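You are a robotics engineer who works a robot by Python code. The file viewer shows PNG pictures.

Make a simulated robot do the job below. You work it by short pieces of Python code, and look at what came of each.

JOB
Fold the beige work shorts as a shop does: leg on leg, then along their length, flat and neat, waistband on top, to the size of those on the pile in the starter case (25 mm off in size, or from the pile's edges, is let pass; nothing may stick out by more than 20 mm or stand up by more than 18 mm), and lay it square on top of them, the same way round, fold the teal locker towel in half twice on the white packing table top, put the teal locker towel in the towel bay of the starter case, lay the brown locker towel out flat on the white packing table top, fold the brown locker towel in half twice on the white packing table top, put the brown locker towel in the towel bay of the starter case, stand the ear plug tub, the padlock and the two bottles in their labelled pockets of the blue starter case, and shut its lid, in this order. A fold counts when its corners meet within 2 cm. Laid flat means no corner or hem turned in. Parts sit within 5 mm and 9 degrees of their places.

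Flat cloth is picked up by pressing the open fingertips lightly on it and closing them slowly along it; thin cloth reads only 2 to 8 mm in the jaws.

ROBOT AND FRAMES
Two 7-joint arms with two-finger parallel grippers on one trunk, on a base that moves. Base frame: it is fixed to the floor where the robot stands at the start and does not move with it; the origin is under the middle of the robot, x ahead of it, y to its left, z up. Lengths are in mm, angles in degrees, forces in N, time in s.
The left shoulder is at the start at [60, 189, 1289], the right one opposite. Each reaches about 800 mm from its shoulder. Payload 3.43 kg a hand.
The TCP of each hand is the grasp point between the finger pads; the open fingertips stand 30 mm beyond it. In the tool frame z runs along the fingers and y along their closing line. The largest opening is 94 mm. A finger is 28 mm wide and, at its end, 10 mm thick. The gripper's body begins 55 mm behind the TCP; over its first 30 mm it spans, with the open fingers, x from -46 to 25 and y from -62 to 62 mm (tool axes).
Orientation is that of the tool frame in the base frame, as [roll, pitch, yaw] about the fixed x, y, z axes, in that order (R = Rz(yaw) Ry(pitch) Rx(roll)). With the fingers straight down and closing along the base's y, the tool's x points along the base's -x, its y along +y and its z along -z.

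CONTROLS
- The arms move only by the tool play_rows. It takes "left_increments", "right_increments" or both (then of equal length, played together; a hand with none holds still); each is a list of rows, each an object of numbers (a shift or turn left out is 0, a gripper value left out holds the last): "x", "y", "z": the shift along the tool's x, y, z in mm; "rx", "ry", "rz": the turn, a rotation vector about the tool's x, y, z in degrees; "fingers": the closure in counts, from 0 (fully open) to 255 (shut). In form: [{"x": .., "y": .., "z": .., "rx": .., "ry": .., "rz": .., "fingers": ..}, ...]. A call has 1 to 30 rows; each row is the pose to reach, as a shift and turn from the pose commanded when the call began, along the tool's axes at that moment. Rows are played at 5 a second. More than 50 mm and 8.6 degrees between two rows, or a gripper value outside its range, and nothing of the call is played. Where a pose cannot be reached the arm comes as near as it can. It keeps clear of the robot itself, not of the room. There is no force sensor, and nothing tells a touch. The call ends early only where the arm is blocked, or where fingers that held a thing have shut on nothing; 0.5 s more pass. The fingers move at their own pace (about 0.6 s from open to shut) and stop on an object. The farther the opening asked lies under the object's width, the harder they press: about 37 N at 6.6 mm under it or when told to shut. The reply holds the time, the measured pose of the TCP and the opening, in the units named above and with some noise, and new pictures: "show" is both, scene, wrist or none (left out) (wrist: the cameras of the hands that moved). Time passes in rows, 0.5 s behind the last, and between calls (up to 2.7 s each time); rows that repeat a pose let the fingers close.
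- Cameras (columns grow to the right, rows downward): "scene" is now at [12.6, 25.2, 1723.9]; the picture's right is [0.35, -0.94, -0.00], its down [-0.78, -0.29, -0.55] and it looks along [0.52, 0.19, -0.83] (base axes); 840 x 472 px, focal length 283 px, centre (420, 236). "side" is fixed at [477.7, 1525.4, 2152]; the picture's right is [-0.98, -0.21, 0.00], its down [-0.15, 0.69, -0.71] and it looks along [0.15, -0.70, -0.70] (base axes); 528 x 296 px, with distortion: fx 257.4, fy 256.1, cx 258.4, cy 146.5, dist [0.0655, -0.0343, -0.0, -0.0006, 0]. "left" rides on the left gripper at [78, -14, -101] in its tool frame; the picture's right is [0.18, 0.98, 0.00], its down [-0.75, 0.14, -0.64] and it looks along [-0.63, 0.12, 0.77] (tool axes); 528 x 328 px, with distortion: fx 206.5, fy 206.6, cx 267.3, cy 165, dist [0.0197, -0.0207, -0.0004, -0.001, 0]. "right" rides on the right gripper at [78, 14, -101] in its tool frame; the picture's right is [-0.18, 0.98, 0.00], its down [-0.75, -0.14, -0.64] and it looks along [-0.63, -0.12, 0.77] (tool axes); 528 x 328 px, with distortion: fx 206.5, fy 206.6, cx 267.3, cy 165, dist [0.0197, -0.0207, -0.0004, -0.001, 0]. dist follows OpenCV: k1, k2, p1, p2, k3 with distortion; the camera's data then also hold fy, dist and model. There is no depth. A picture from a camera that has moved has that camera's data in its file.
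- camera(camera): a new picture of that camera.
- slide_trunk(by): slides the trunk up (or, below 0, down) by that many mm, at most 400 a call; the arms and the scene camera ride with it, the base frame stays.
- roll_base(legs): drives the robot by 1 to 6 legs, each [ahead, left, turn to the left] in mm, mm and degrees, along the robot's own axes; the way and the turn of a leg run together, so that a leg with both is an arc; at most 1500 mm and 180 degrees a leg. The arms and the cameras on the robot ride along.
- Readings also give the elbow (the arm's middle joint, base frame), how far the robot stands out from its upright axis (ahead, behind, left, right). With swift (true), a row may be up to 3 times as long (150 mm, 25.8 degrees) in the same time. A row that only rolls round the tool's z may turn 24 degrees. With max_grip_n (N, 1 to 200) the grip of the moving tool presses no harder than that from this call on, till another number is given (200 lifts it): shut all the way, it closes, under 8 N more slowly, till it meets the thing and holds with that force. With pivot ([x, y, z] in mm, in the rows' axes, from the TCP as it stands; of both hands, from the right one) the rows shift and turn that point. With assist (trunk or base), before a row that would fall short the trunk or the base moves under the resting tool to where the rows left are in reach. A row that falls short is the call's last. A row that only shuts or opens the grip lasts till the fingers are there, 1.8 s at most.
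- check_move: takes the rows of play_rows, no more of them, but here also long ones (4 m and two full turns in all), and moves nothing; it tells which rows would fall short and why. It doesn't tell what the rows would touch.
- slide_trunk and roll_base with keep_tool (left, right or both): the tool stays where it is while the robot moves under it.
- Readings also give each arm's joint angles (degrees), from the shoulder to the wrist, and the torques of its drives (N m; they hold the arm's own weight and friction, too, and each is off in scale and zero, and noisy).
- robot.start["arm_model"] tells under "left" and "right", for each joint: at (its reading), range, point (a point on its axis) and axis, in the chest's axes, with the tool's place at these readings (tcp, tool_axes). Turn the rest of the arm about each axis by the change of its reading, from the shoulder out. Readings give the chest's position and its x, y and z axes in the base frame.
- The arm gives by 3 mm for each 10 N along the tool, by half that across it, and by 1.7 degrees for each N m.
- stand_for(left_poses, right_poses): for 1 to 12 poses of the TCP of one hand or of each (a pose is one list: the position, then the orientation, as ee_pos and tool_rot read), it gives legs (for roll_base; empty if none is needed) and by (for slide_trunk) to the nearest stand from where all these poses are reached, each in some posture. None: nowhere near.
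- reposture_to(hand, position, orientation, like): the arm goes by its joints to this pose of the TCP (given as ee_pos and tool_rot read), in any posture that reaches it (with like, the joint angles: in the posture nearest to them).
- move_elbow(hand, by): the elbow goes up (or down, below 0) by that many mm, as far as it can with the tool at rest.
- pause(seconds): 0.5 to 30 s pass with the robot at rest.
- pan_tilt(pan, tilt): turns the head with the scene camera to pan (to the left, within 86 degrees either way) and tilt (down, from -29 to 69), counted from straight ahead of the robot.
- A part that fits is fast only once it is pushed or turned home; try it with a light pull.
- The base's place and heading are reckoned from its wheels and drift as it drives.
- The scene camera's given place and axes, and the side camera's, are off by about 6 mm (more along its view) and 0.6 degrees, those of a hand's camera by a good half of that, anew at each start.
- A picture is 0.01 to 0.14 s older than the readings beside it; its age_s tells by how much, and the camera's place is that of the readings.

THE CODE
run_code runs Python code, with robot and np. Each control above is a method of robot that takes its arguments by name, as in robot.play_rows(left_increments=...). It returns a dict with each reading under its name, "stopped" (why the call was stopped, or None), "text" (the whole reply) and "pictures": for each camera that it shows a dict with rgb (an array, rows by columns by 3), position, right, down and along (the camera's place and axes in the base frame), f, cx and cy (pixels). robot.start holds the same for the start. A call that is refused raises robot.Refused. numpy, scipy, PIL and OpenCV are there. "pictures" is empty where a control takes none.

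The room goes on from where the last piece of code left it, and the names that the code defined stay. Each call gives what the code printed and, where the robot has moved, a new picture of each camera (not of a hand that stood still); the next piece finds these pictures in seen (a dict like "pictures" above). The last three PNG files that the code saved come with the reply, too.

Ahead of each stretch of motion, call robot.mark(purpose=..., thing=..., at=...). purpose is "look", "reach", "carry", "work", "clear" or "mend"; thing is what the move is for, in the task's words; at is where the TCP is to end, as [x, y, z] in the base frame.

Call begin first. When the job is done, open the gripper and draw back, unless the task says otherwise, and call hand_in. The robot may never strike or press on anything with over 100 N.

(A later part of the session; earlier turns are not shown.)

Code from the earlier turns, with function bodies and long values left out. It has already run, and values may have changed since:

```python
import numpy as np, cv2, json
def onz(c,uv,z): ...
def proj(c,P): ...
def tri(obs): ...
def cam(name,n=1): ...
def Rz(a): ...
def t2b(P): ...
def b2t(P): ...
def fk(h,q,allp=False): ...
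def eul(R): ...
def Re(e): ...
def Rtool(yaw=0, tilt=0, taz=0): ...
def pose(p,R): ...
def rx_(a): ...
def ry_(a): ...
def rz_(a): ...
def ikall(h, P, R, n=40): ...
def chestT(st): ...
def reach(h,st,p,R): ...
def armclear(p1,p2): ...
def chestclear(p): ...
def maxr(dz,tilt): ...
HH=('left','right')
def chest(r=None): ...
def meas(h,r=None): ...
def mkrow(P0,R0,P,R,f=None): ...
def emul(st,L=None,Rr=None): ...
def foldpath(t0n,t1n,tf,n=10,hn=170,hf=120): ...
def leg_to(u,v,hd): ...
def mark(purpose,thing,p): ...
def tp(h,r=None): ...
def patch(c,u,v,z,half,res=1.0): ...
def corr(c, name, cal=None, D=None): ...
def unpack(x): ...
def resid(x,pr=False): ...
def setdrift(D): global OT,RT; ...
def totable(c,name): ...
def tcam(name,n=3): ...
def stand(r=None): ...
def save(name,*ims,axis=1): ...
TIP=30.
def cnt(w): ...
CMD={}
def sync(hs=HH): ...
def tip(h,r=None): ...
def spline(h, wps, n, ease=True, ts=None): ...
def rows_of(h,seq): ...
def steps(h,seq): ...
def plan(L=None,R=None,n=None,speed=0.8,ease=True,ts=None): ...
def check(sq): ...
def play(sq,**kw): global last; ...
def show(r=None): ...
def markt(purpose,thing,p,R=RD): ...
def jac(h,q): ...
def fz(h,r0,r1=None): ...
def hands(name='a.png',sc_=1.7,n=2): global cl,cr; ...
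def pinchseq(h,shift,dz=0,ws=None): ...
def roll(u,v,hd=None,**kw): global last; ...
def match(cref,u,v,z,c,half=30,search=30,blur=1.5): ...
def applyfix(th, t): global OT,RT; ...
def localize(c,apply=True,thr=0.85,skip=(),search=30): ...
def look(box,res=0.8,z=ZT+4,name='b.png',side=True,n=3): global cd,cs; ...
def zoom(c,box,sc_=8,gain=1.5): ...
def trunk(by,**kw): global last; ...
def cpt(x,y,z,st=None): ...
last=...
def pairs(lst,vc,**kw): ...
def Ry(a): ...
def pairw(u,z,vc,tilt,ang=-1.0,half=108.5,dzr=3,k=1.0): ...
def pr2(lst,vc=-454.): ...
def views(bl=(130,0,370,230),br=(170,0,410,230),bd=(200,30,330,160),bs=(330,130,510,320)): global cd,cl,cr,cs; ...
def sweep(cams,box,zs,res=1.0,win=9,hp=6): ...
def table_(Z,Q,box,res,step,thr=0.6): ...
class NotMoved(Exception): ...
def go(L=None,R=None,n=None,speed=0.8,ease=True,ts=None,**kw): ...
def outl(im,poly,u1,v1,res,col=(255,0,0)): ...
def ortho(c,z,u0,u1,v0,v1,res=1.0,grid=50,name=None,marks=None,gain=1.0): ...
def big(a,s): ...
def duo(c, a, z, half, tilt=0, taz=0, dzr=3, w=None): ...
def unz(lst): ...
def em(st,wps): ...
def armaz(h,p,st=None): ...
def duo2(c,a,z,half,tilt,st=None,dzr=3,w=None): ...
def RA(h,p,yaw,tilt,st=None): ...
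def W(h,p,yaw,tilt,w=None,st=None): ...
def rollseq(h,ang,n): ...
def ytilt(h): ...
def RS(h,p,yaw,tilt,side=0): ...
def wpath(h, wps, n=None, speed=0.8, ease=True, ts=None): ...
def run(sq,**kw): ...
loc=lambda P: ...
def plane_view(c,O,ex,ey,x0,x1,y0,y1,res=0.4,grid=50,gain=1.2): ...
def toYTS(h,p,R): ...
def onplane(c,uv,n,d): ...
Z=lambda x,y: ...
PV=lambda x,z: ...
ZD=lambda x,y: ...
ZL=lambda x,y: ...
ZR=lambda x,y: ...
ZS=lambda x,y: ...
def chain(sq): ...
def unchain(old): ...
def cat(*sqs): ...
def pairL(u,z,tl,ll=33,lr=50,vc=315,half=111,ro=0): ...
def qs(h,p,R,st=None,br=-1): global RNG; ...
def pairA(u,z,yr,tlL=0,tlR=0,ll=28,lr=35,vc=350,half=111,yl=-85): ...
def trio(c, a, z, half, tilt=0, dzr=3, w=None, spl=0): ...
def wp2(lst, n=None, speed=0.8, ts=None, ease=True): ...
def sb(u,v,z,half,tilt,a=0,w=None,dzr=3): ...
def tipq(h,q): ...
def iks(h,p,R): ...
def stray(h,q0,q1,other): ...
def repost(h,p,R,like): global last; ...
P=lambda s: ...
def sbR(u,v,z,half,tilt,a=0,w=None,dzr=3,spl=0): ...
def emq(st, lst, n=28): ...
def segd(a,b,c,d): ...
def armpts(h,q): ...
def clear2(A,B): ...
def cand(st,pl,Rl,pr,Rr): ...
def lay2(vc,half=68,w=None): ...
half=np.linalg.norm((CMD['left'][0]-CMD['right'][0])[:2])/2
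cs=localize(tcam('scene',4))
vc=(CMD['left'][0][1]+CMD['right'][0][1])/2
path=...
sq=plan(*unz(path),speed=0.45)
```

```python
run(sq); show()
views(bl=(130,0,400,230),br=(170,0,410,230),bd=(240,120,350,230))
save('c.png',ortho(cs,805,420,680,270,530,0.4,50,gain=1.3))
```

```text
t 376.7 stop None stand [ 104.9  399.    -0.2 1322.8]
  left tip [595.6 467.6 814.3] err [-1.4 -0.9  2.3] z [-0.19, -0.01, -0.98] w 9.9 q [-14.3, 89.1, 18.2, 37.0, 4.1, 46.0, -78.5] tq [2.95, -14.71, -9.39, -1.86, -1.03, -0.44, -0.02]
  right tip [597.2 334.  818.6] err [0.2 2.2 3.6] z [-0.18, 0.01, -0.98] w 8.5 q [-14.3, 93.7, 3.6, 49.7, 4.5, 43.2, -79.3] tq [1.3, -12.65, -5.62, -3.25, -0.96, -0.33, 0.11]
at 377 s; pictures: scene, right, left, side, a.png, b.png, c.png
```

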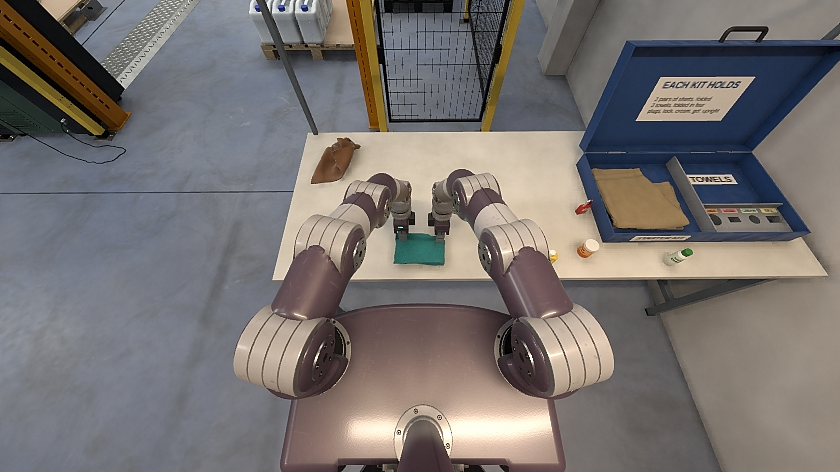

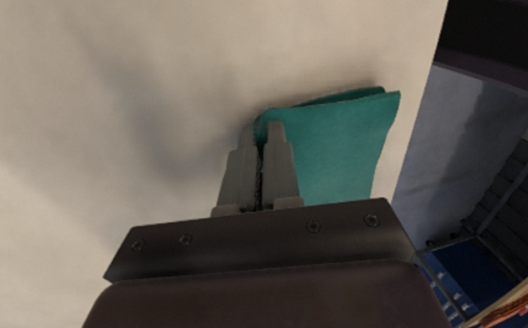

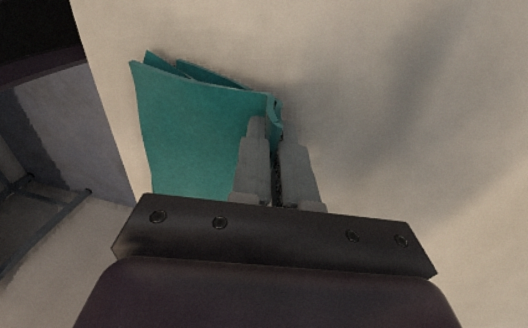

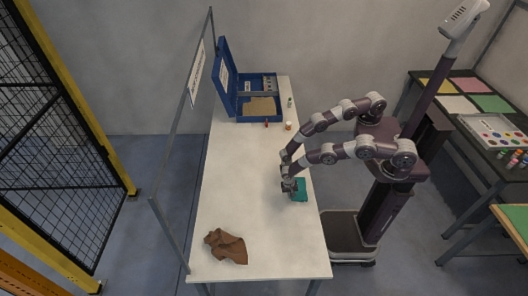

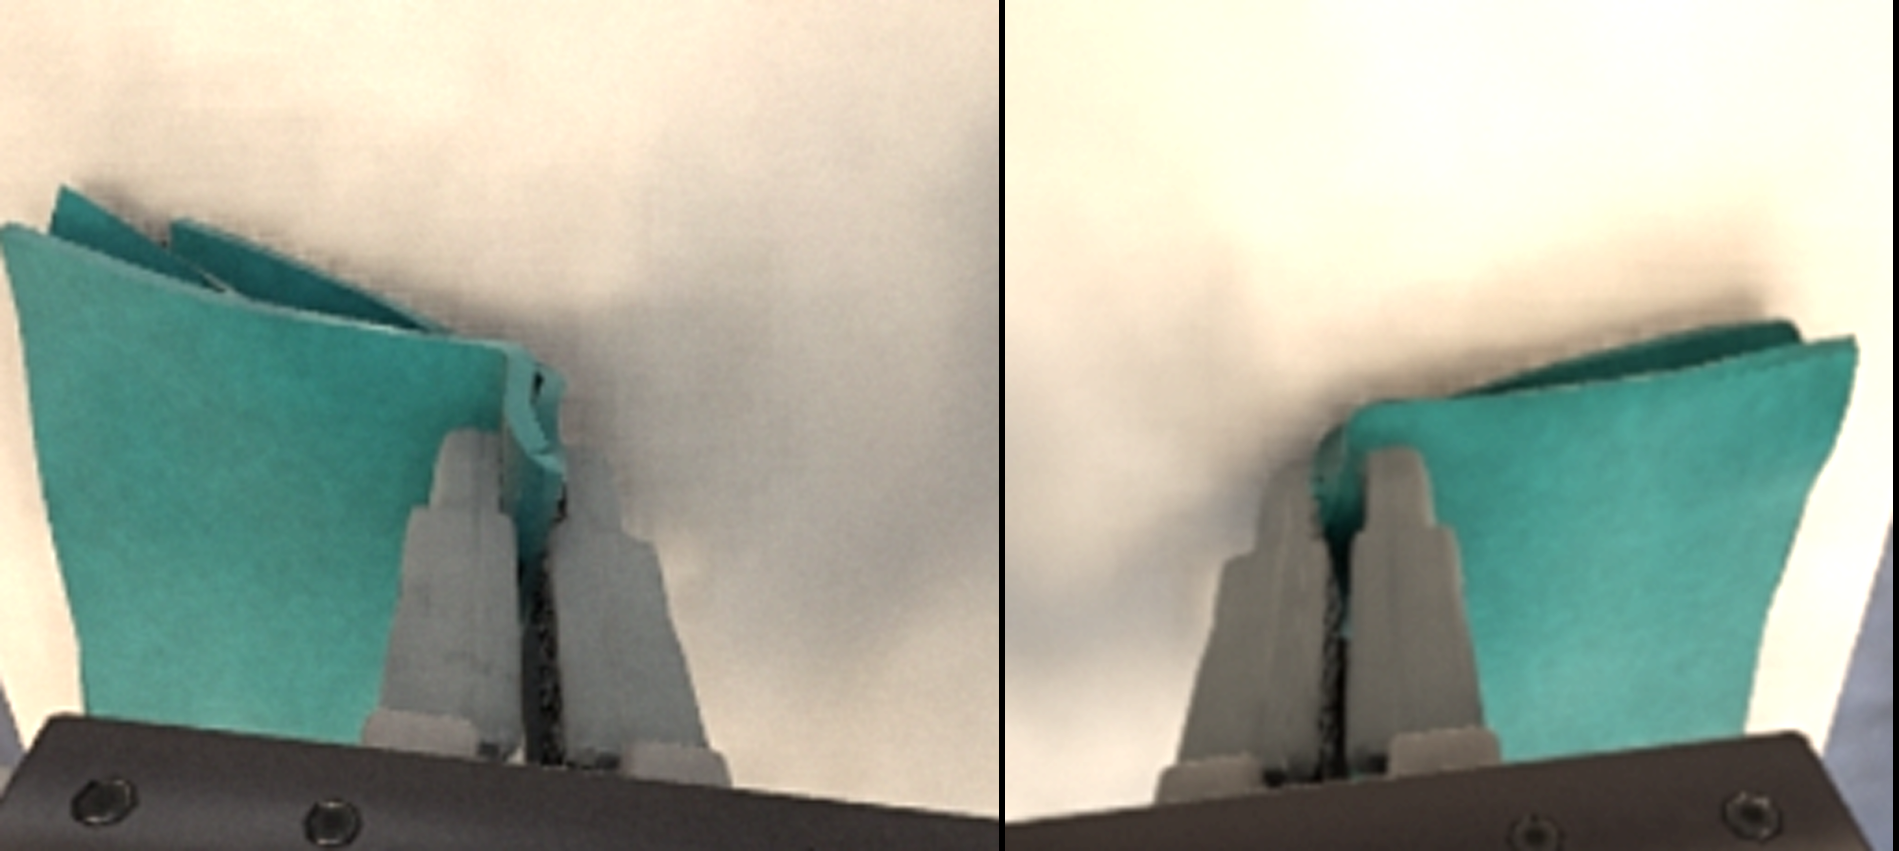

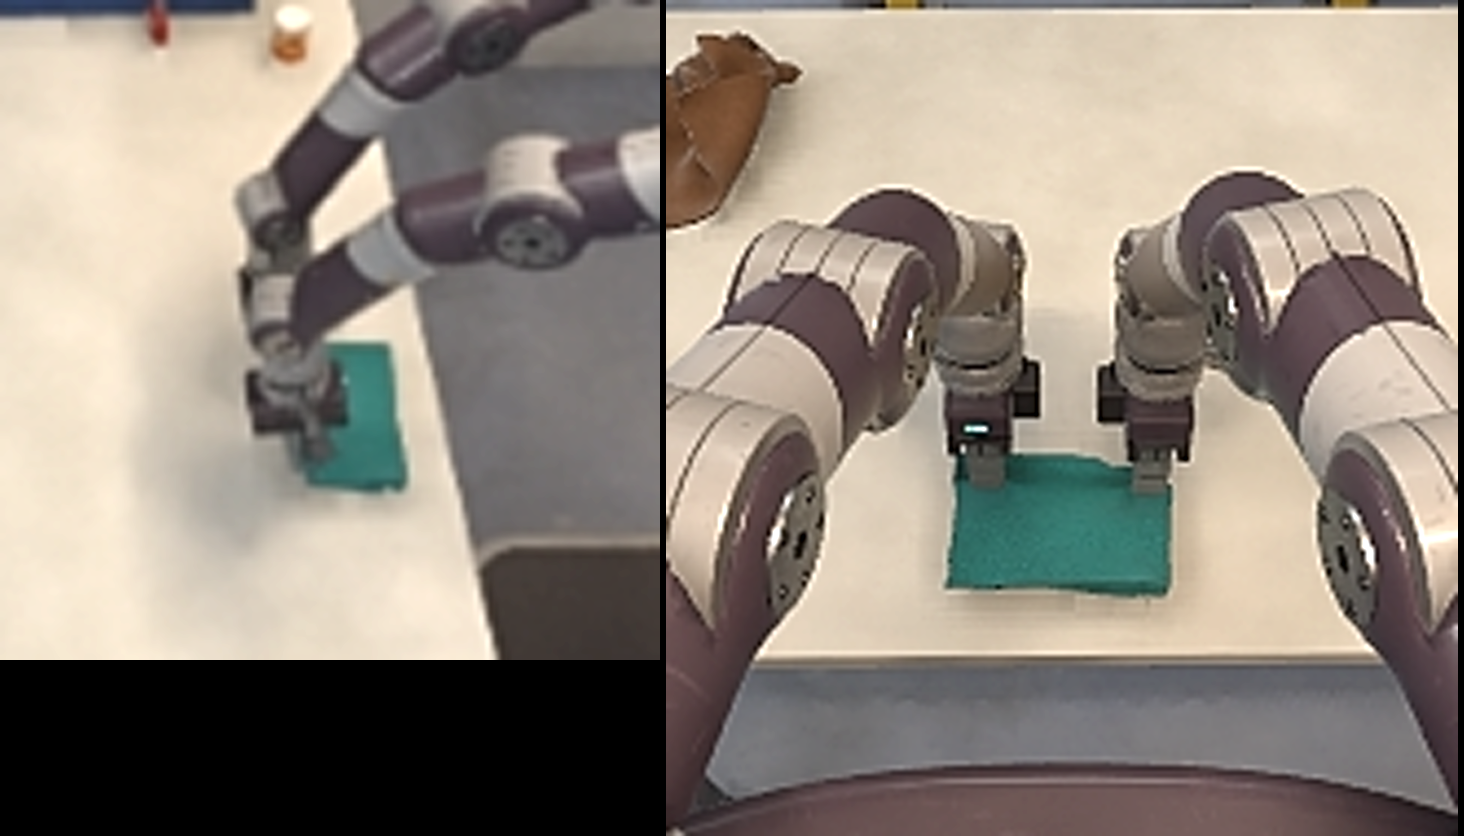

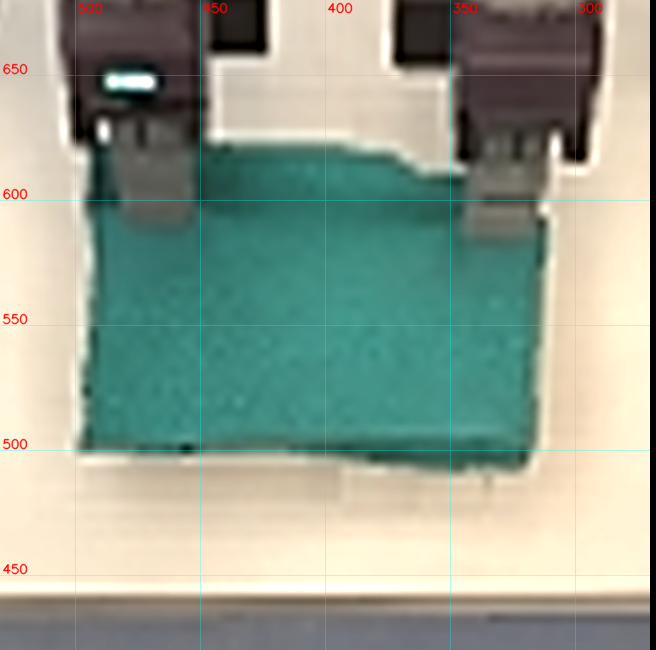

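```python
cl=tcam('left',4);cr=tcam('right',4);cs=tcam('scene',6)
save('a.png',ortho(cl,800,470,620,420,530,0.2,10,gain=1.5),ortho(cr,800,470,620,280,390,0.2,10,gain=1.5))
print(cl['position'],cr['position'])
save('c.png',ortho(cs,805,470,640,290,520,0.25,10,gain=1.3))
```

```text
[605.  544.9 946.8] [605.6 255.4 948.6]
at 377 s; pictures: a.png, c.png
```

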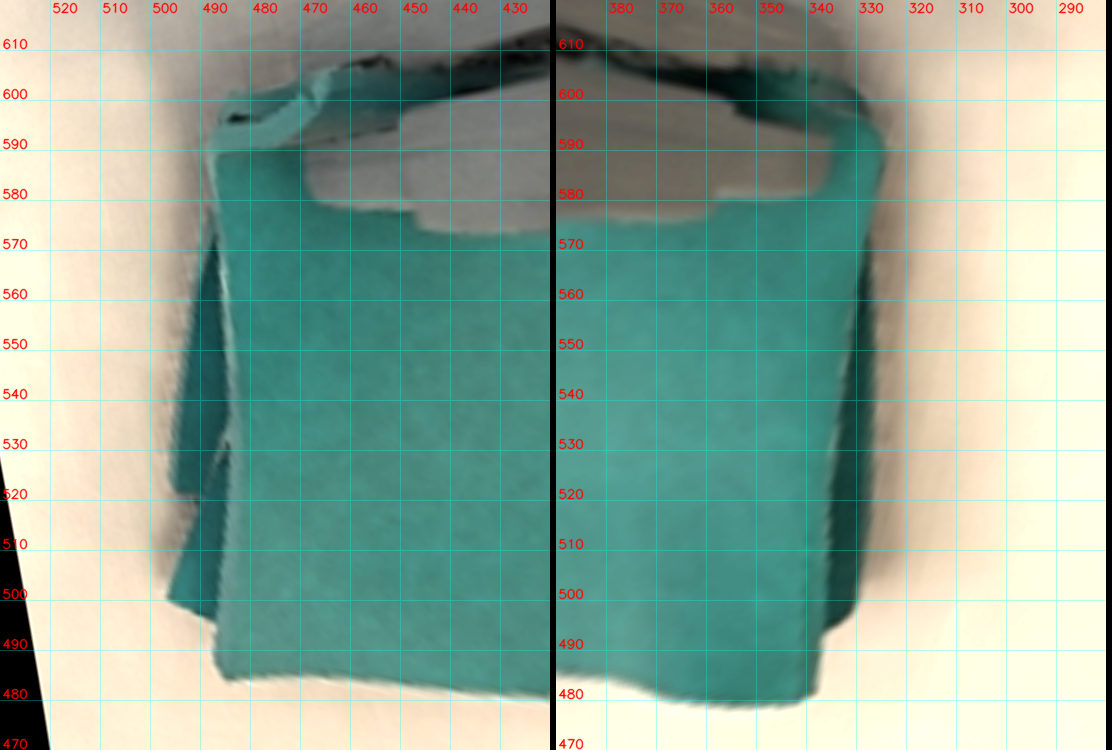

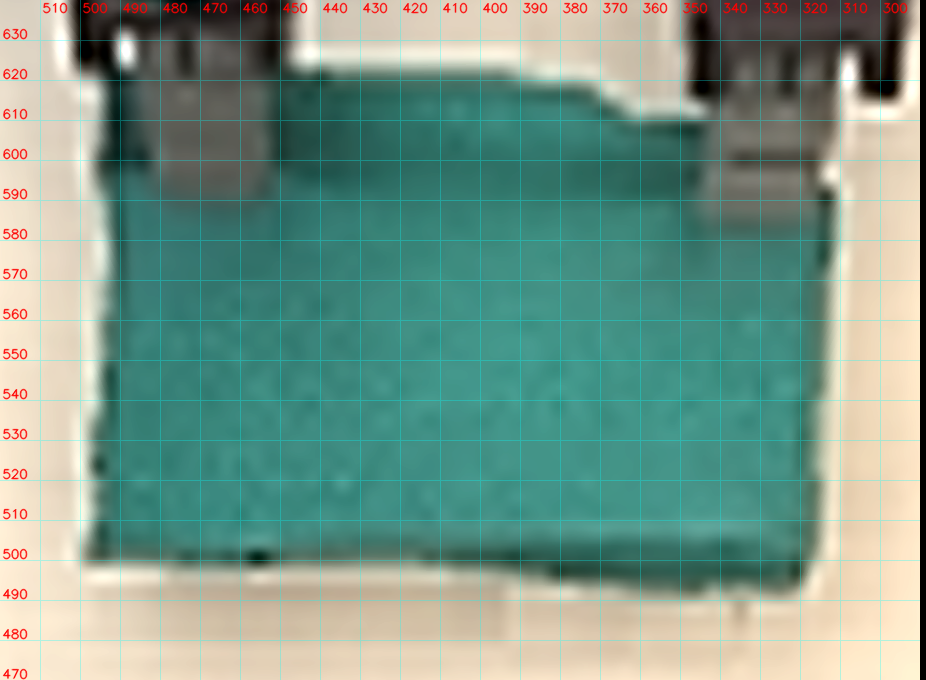

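```python
path=[sbR(597,vc,819,half,-12,w=12),sbR(599,vc,822,half,-12,w=24),sbR(606,vc,832,half,-10,w=44),sbR(612,vc,862,half,-6,w=50)]
markt('clear','teal locker towel',path[-1][0][0],path[-1][0][1])
go(*unz(path),n=9,ease=False,ts=[0.2,0.45,0.72,1]); show()
cl=tcam('left',4);cr=tcam('right',4);cs=tcam('scene',6)
save('a.png',ortho(cl,800,470,650,420,530,0.2,10,gain=1.5),ortho(cr,800,470,650,280,390,0.2,10,gain=1.5))
print(cl['position'],cr['position'])
save('c.png',ortho(cs,808,470,650,290,520,0.25,10,gain=1.3))
```

```text
t 379.3 stop None stand [ 104.9  399.    -0.2 1322.8]
  left tip [611.7 468.2 862. ] err [-0.3 -0.2 -0. ] z [-0.11, 0.0, -0.99] w 50.7 q [-14.6, 74.8, 24.8, 46.9, 2.1, 39.3, -77.0] tq [-0.63, -16.11, -11.72, -2.65, 0.04, 0.14, 0.03]
  right tip [612.2 332.5 865. ] err [ 0.2  0.7 -0. ] z [-0.1, 0.0, -0.99] w 49.6 q [-14.6, 81.0, 7.7, 61.1, 2.4, 35.8, -77.6] tq [-0.88, -16.26, -7.15, -4.32, -0.09, 0.25, 0.02]
[610.4 544.5 995.6] [610.  255.2 996.3]
at 379 s; pictures: scene, right, left, side, a.png, c.png
```

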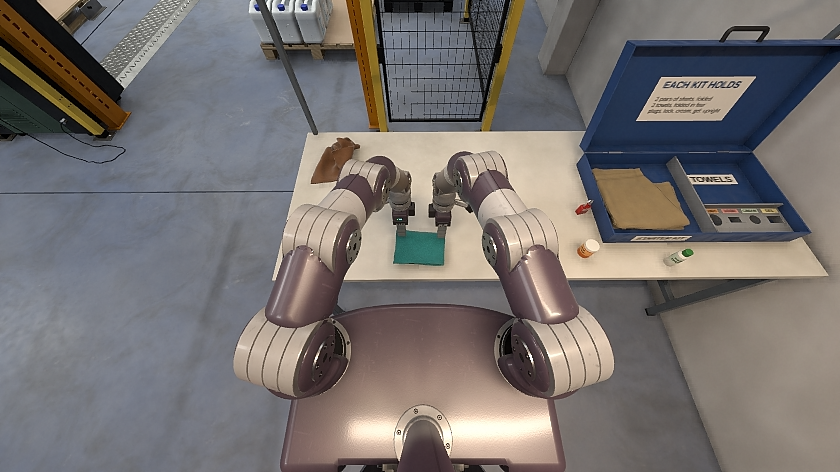

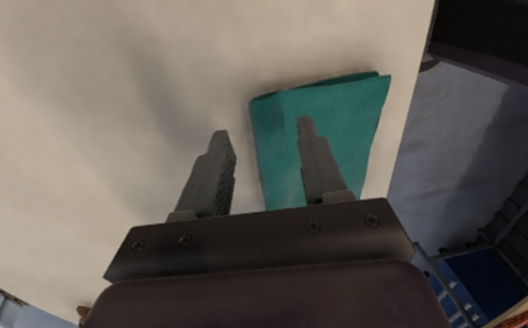

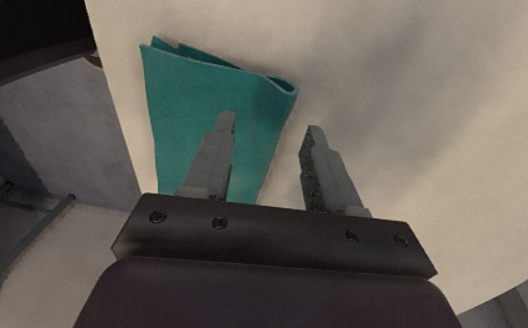

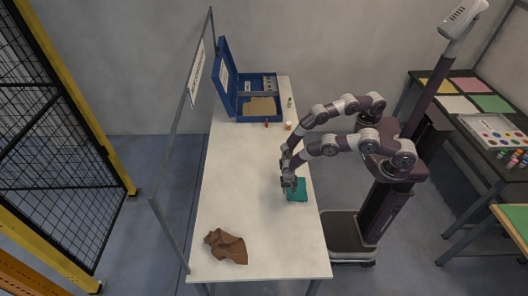

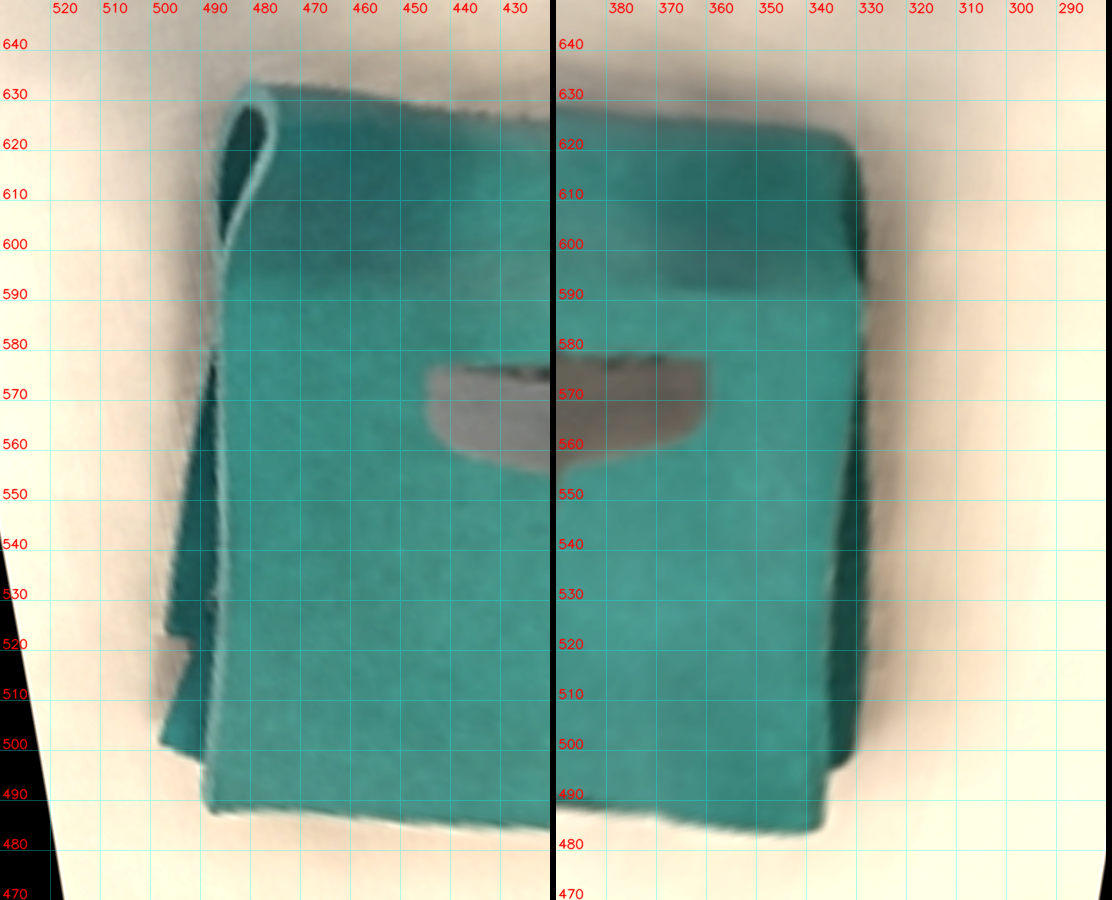

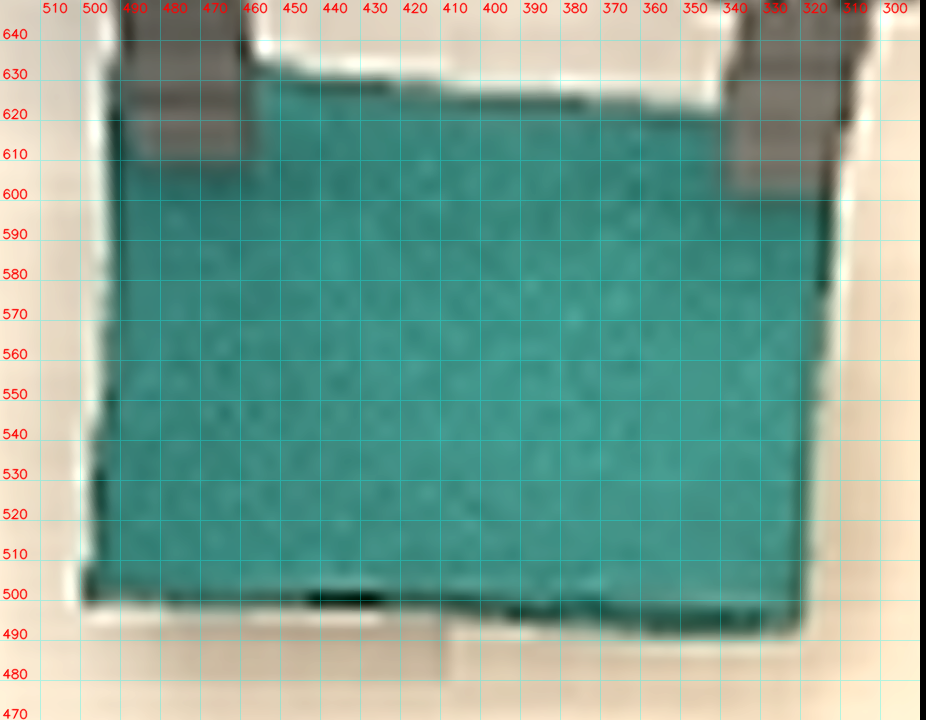

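```python
CL1,CR1=cl,cr
pl=np.array([615,462,0.]);pr=np.array([607,348,0.])
markt('mend','teal locker towel',pl+[17,0,814],Rtool(-90))
half_=57
print(cand(stand(),pl+[0,0,814],Rtool(-90),pr+[0,0,817],Rtool(90)))
pl[1]=468; pr[1]=342
print(cand(stand(),pl+[0,0,814],Rtool(-90),pr+[0,0,817],Rtool(90)))
go([(pl+[0,0,845],Rtool(-90),10),(pl+[0,0,828],None,0),(pl+[0,0,815],None,0)],[(pr+[0,0,848],Rtool(90),10),(pr+[0,0,831],None,0),(pr+[0,0,818],None,0)],n=8)
show()
cl=tcam('left',4);cr=tcam('right',4)
save('a.png',ortho(cl,800,470,650,420,530,0.2,10,gain=1.5),ortho(cr,800,470,650,280,390,0.2,10,gain=1.5))
print(cl['position'],cr['position'])
```

```text
([-15.0, 85.0, 20.0, 46.0, -0.0, 30.0, -74.0], [-17.0, 88.0, 9.0, 56.0, 0.0, 27.0, -73.0], np.int64(114))
([-15.0, 85.0, 19.0, 47.0, -0.0, 29.0, -75.0], [-17.0, 88.0, 9.0, 57.0, 0.0, 26.0, -73.0], np.int64(126))
t 381.4 stop None stand [ 104.9  399.    -0.2 1322.8]
  left tip [615.  467.  815.4] err [-0.  -1.   0.4] z [-0.0, 0.0, -1.0] w 0.0 q [-15.3, 80.4, 26.2, 43.9, -0.3, 29.3, -74.2] tq [-0.3, -14.91, -9.71, -2.1, -0.1, 0.06, 0.0]
  right tip [607.4 342.8 818.1] err [0.4 0.8 0.1] z [-0.0, -0.0, -1.0] w 0.0 q [-16.7, 85.5, 10.2, 59.3, -0.1, 25.0, -73.2] tq [-0.78, -15.82, -6.58, -3.2, -0.19, -0.05, -0.04]
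[599.5 543.7 948.1] [592.1 266.  948.9]
at 381 s; pictures: scene, right, left, side, a.png
```

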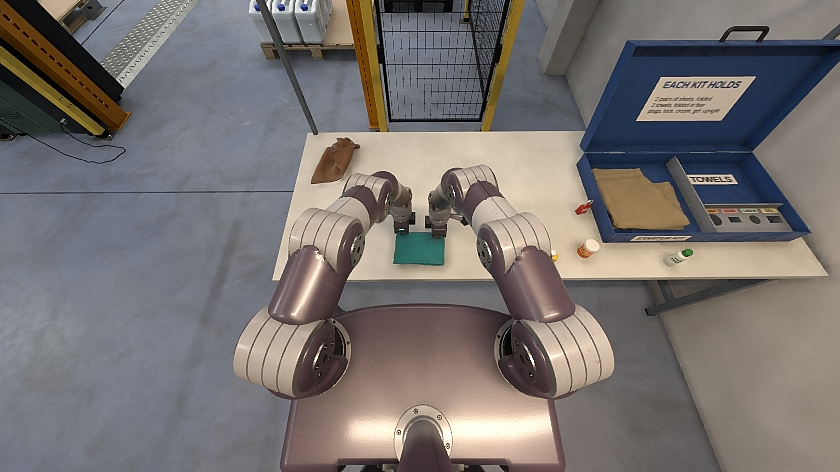

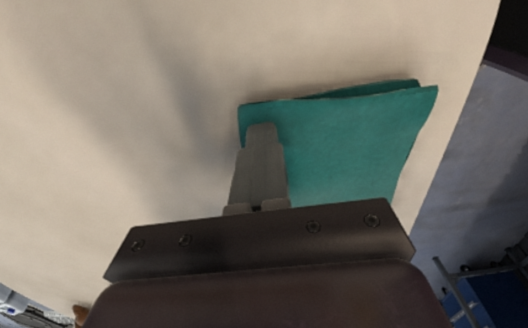

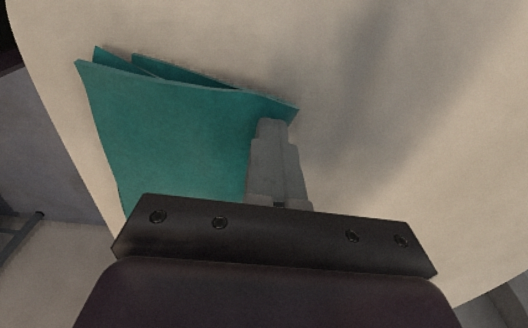

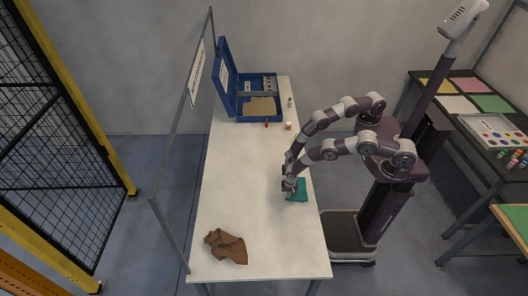

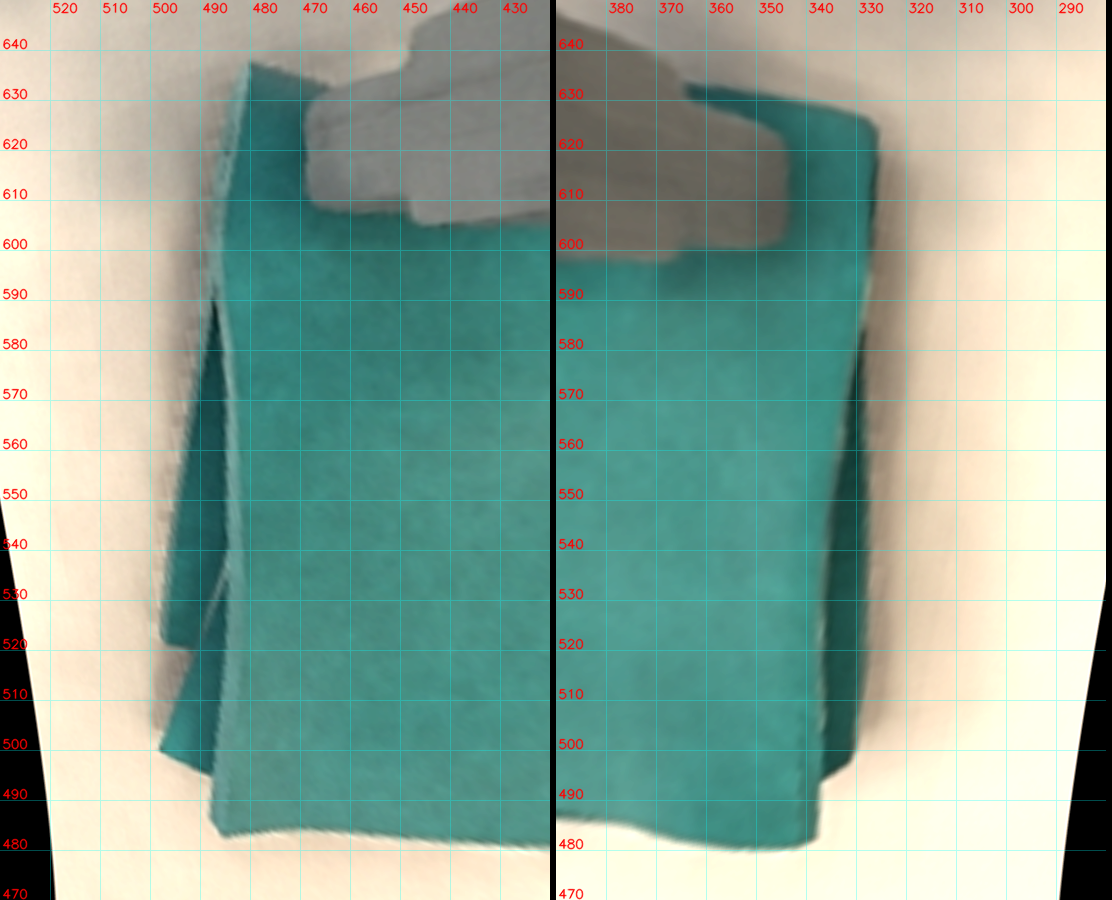

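```python
CL2,CR2=cl,cr
go([(CMD['left'][0]+[10,0,0],None,None)],[(CMD['right'][0]+[9,0,0],None,None)],n=4)
show()
cl=tcam('left',4);cr=tcam('right',4)
save('a.png',ortho(cl,800,470,650,420,530,0.2,10,gain=1.5),ortho(cr,800,470,650,280,390,0.2,10,gain=1.5))
print(cl['position'],cr['position'])
```

```text
t 382.6 stop None stand [ 104.9  399.    -0.2 1322.8]
  left tip [624.1 467.  814.6] err [-0.9 -1.  -0.4] z [-0.0, 0.0, -1.0] w 0.0 q [-15.1, 83.1, 23.8, 41.4, -0.3, 31.7, -74.5] tq [-0.18, -15.06, -11.11, -2.96, -0.04, 0.02, 0.02]
  right tip [615.9 342.5 818.5] err [-0.1  0.5  0.5] z [-0.0, -0.0, -1.0] w 0.0 q [-16.4, 87.1, 8.9, 56.9, -0.1, 27.2, -73.6] tq [-1.06, -15.93, -6.54, -3.72, -0.19, -0.01, 0.04]
[609.  543.1 947.3] [600.7 265.5 949. ]
at 383 s; pictures: scene, right, left, side, a.png
```

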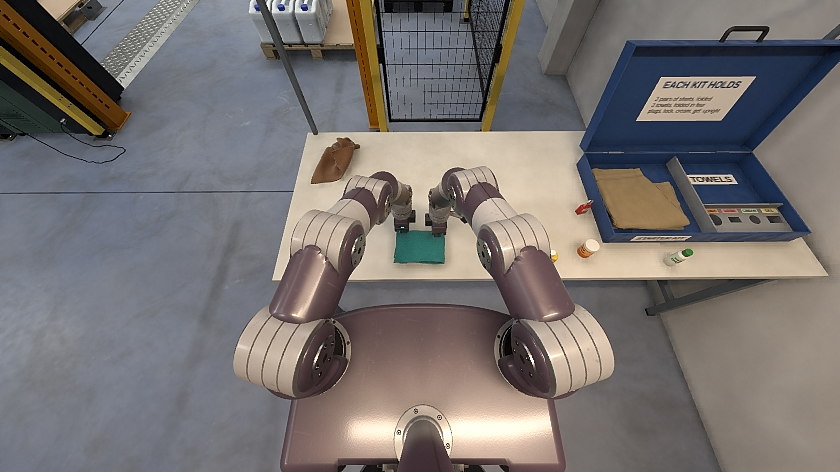

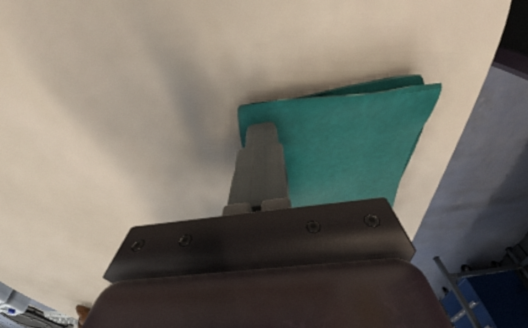

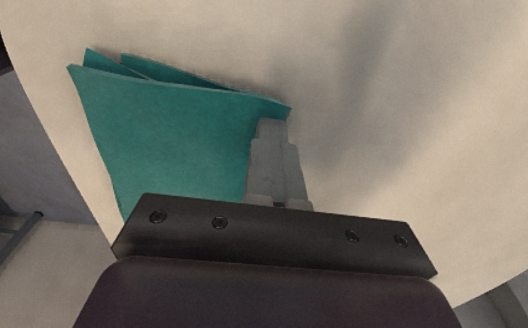

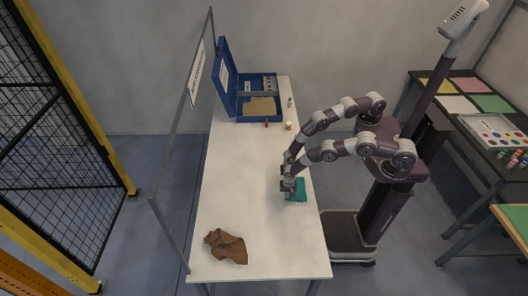

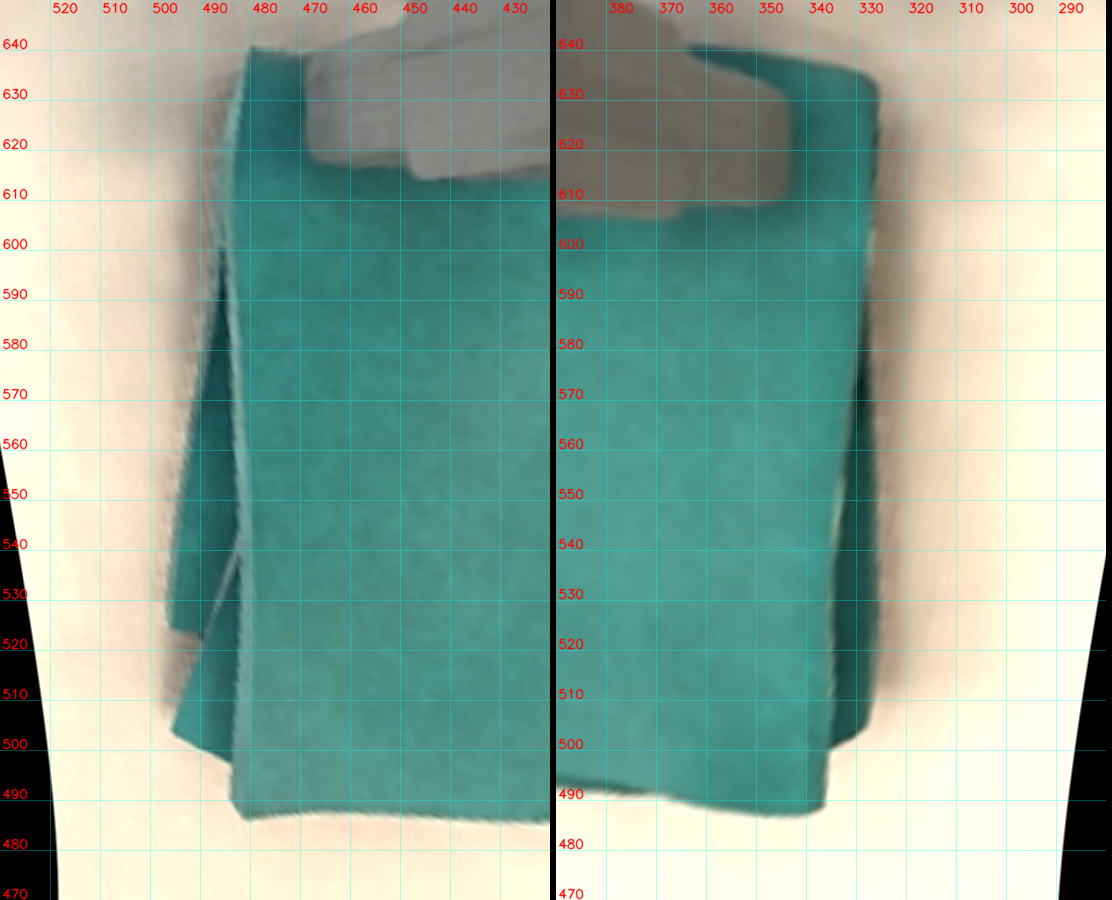

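```python
def cand2(st,pl,Rl,pr,Rr):
    # all postures: best clearance and the q's
    Rs,o=chestT(st); S={}
    for h,p,R in(('left',pl,Rl),('right',pr,Rr)):
        S[h]=[s for s in ikall(h,Rs.T@(np.array(p,float)-R[:,2]*TIP-o),Rs.T@R,50) if abs(s[0][4])<120]
        if not S[h]: return None
    res=[]
    for h in HH:
        q0=np.array(last[h+'_joint angles']); s=min(S[h],key=lambda s:abs(s[0][2]-q0[2])); res.append(s[0])
    return np.min(clear2(armpts('left',res[0]),armpts('right',res[1]))),res
for zc in (1200,1260,1323,1400):
    for x in (200,230,260,290,320):
        st=(620-x,405,0,zc); out=[]
        for t in (10,0,-10,-20,-30,-35,-40,-45,-50):
            w=sbR(620,405,815,70,t,spl=0); c=cand2(st,w[0][0],w[0][1],w[1][0],w[1][1])
            out.append('%d:%s'%(t,'-' if c is None else c[0]))
        print(zc,x,' '.join(out))
```

```text
1200 200 10:5 0:6 -10:63 -20:102 -30:129 -35:140 -40:140 -45:140 -50:140
1200 230 10:4 0:50 -10:98 -20:129 -30:140 -35:140 -40:140 -45:140 -50:140
1200 260 10:31 0:88 -10:126 -20:140 -30:140 -35:140 -40:140 -45:140 -50:-
1200 290 10:73 0:117 -10:140 -20:140 -30:140 -35:140 -40:140 -45:- -50:-
1200 320 10:107 0:140 -10:140 -20:140 -30:140 -35:140 -40:- -45:- -50:-
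1260 200 10:4 0:3 -10:44 -20:89 -30:120 -35:135 -40:140 -45:140 -50:140
1260 230 10:3 0:30 -10:78 -20:116 -30:140 -35:140 -40:140 -45:140 -50:140
1260 260 10:17 0:66 -10:110 -20:140 -30:140 -35:140 -40:140 -45:140 -50:-
1260 290 10:54 0:102 -10:136 -20:140 -30:140 -35:140 -40:140 -45:- -50:-
1260 320 10:87 0:127 -10:140 -20:140 -30:140 -35:140 -40:- -45:- -50:-
1323 200 10:2 0:2 -10:42 -20:87 -30:122 -35:134 -40:140 -45:140 -50:140
1323 230 10:5 0:29 -10:76 -20:115 -30:140 -35:140 -40:140 -45:140 -50:-
1323 260 10:12 0:64 -10:104 -20:138 -30:140 -35:140 -40:140 -45:140 -50:-
1323 290 10:53 0:94 -10:129 -20:140 -30:140 -35:140 -40:140 -45:- -50:-
1323 320 10:84 0:120 -10:140 -20:140 -30:140 -35:140 -40:- -45:- -50:-
1400 200 10:4 0:5 -10:57 -20:99 -30:137 -35:140 -40:140 -45:140 -50:-
1400 230 10:3 0:43 -10:87 -20:127 -30:140 -35:140 -40:140 -45:140 -50:-
1400 260 10:27 0:75 -10:114 -20:140 -30:140 -35:140 -40:140 -45:- -50:-
1400 290 10:66 0:103 -10:137 -20:140 -30:140 -35:140 -40:- -45:- -50:-
1400 320 10:95 0:129 -10:140 -20:140 -30:140 -35:- -40:- -45:- -50:-
at 383 s; pictures: none, as the robot has not moved
```

```python
markt('mend','teal locker towel',(615,470,808),Rtool(-90))
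w=sbR(620,403,846,69,-10,w=48)
go([(CMD['left'][0]+[0,0,12],None,4),w[0]],[(CMD['right'][0]+[0,0,12],None,4),w[1]],n=5)
roll(275,402,0,keep_tool='both'); print(last['text'][-40:])
cs=localize(tcam('scene',4)); sync(); show()
cl=tcam('left',4);cr=tcam('right',4)
save('a.png',ortho(cl,808,470,660,420,530,0.2,10,gain=1.5),ortho(cr,808,470,660,280,390,0.2,10,gain=1.5))
print(cl['position'],cr['position'])
save('c.png',ortho(cs,808,470,660,290,520,0.25,10,gain=1.3))
```

```text
0005, 1.0]]
head pan, tilt: [-0.1, 62.1]
fix deg 0.03 [-2.3 -0.6] [('towL 0.88', [0.0, -1.1]), ('towR 0.97', [-0.0, 1.1])]
t 388.0 stop None stand [ 282.2  404.6   -0.1 1326.7]
  left tip [620.8 472.2 846.2] err [0. 0. 0.] z [-0.17, 0.0, -0.98] w 47.9 q [-21.0, 56.9, 46.3, 70.5, 12.2, 16.0, -80.8] tq [-0.57, -13.11, -8.15, -0.37, 0.05, 0.24, 0.01]
  right tip [621.6 335.2 848.8] err [0. 0. 0.] z [-0.17, -0.0, -0.99] w 47.9 q [-20.3, 67.0, 23.9, 88.2, 18.4, 10.5, -88.3] tq [-1.05, -13.12, -5.29, -1.03, -0.04, 0.22, -0.05]
[628.2 548.4 979.7] [629.3 258.5 979.8]
at 388 s; pictures: scene, right, left, side, a.png, c.png
```

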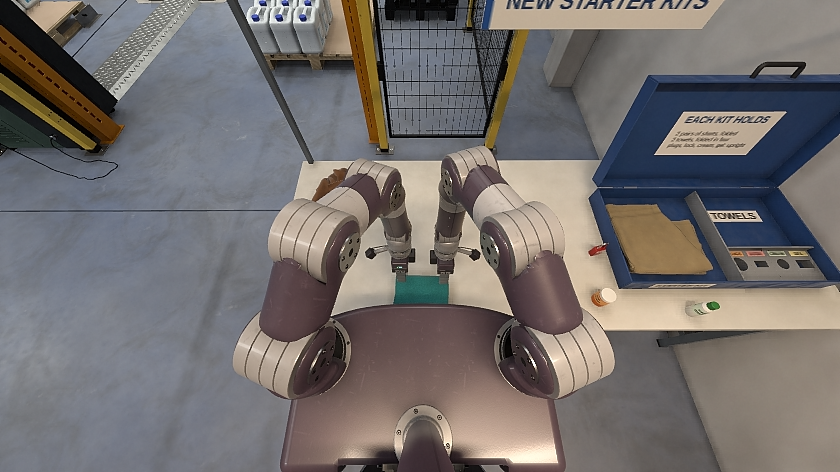

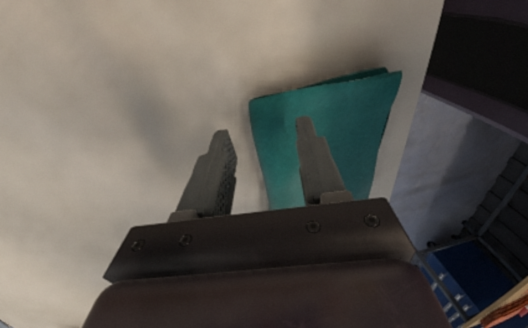

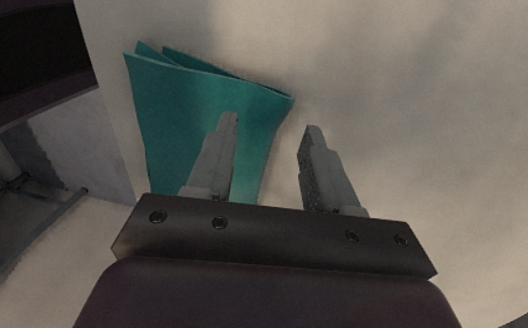

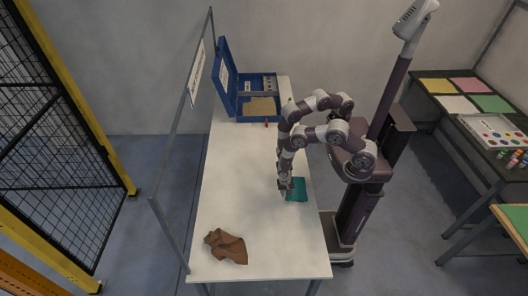

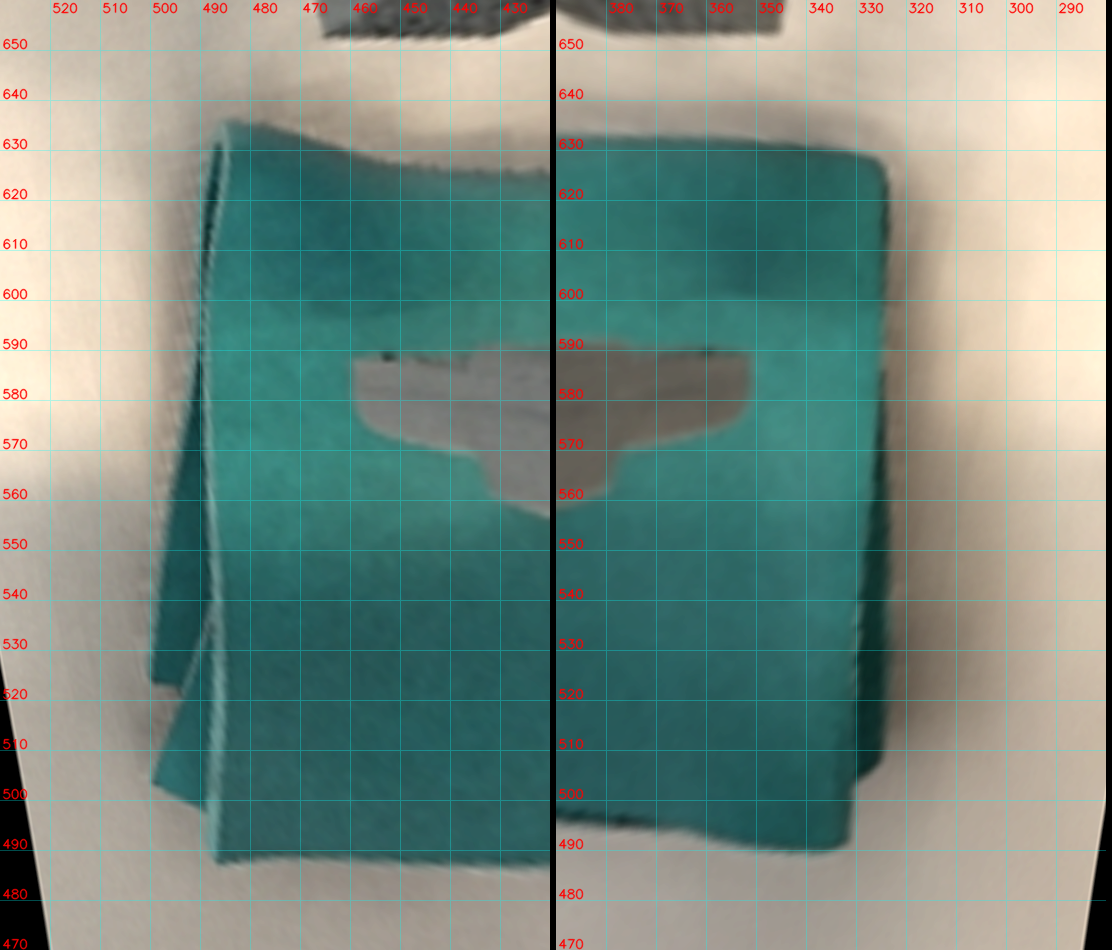

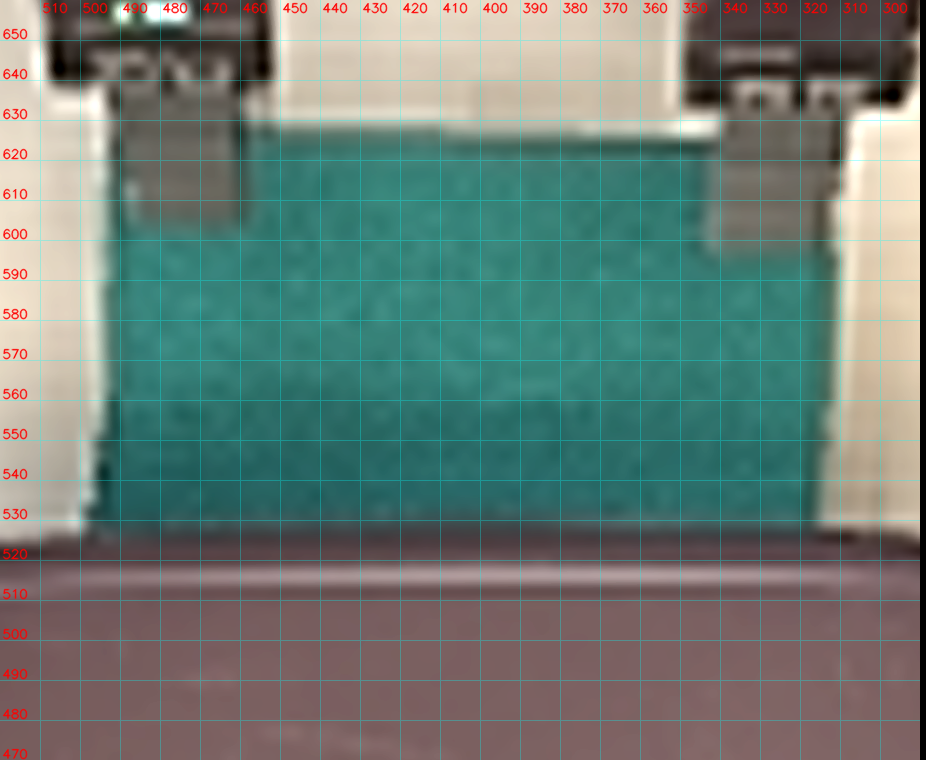

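```python
def pinpose(N,t,w,yaw,spl=0):
    # N: inner tip edge of the near finger; t: lean forward (+) about v
    yd=np.array([np.cos(np.radians(t)),0,np.sin(np.radians(t))])
    return (np.array(N,float)+yd*w/2,Ry(-t)@Rtool(yaw),w)
NL=np.array([598,472,807.5]); NR=np.array([597,334,810.])
for t,w in((-14,44),(-10,30),(-6,20),(-3,14),(0,10),(3,10),(-20,10),(-30,10),(-35,10),(-38,10)):
    a=pinpose(NL,t,w,-90);b=pinpose(NR,t,w,90)
    print(t,a[0].round(),cand(stand(),a[0],a[1],b[0],b[1]))
```

```text
-14 [619. 472. 802.] ([-20.0, 70.0, 41.0, 61.0, 13.0, 22.0, -83.0], [-20.0, 76.0, 26.0, 74.0, 15.0, 18.0, -86.0], np.int64(138))
-10 [613. 472. 805.] ([-21.0, 67.0, 42.0, 67.0, 16.0, 13.0, -85.0], [-21.0, 76.0, 22.0, 83.0, 24.0, 9.0, -93.0], np.int64(138))
-6 [608. 472. 806.] ([-22.0, 64.0, 46.0, 70.0, 22.0, 6.0, -89.0], [-22.0, 73.0, 26.0, 86.0, 73.0, 2.0, -141.0], np.int64(138))
-3 [605. 472. 807.] ([-24.0, 61.0, 51.0, 70.0, 41.0, 2.0, -107.0], [-23.0, 73.0, 25.0, 90.0, -13.0, -5.0, -54.0], np.int64(138))
0 [603. 472. 808.] ([-25.0, 61.0, 50.0, 73.0, 0.0, -4.0, -65.0], [-24.0, 70.0, 31.0, 89.0, -0.0, -10.0, -66.0], np.int64(138))
3 [603. 472. 808.] ([-26.0, 58.0, 56.0, 71.0, 10.0, -8.0, -74.0], [-25.0, 70.0, 31.0, 91.0, 5.0, -15.0, -70.0], np.int64(137))
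-20 [603. 472. 806.] ([-19.0, 70.0, 44.0, 56.0, 13.0, 30.0, -83.0], [-19.0, 79.0, 22.0, 75.0, 16.0, 24.0, -86.0], np.int64(138))
-30 [602. 472. 805.] ([-18.0, 79.0, 39.0, 44.0, 12.0, 48.0, -83.0], [-17.0, 85.0, 21.0, 61.0, 13.0, 43.0, -84.0], np.int64(138))
-35 [602. 472. 805.] ([-17.0, 88.0, 26.0, 47.0, 12.0, 54.0, -83.0], [-17.0, 88.0, 24.0, 50.0, 12.0, 53.0, -83.0], np.int64(138))
-38 [602. 472. 804.] no ik left
at 388 s; pictures: none, as the robot has not moved
```

```python
r0=last
a=pinpose(NL,-14,44,-90);b=pinpose(NR,-14,44,90)
go([(a[0]+[0,0,16],a[1],44),a],[(b[0]+[0,0,16],b[1],44),b],n=6)
show(); print(fz('left',r0),fz('right',r0))
hands()
```

```text
t 389.4 stop None stand [ 282.1  404.6   -0.1 1327.5]
  left tip [619.  471.6 805.7] err [-0.4 -0.4  3.5] z [-0.24, -0.0, -0.97] w 44.9 q [-20.0, 68.9, 41.7, 60.8, 12.6, 22.3, -82.1] tq [-0.95, -8.76, -5.48, -0.06, 0.06, -0.12, 0.12]
  right tip [618.4 334.3 808.2] err [0.  0.3 3.5] z [-0.24, 0.0, -0.97] w 44.9 q [-19.2, 77.3, 21.0, 78.8, 16.1, 16.6, -86.4] tq [-1.43, -9.57, -3.72, -1.69, -0.18, -0.16, 0.06]
(np.float64(14.349358173659963), [-0.38, 4.35, 2.67, 0.31, 0.01, -0.36, 0.11]) (np.float64(11.173832956446018), [-0.38, 3.55, 1.57, -0.66, -0.14, -0.38, 0.11])
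at 389 s; pictures: scene, right, left, side, a.png
```

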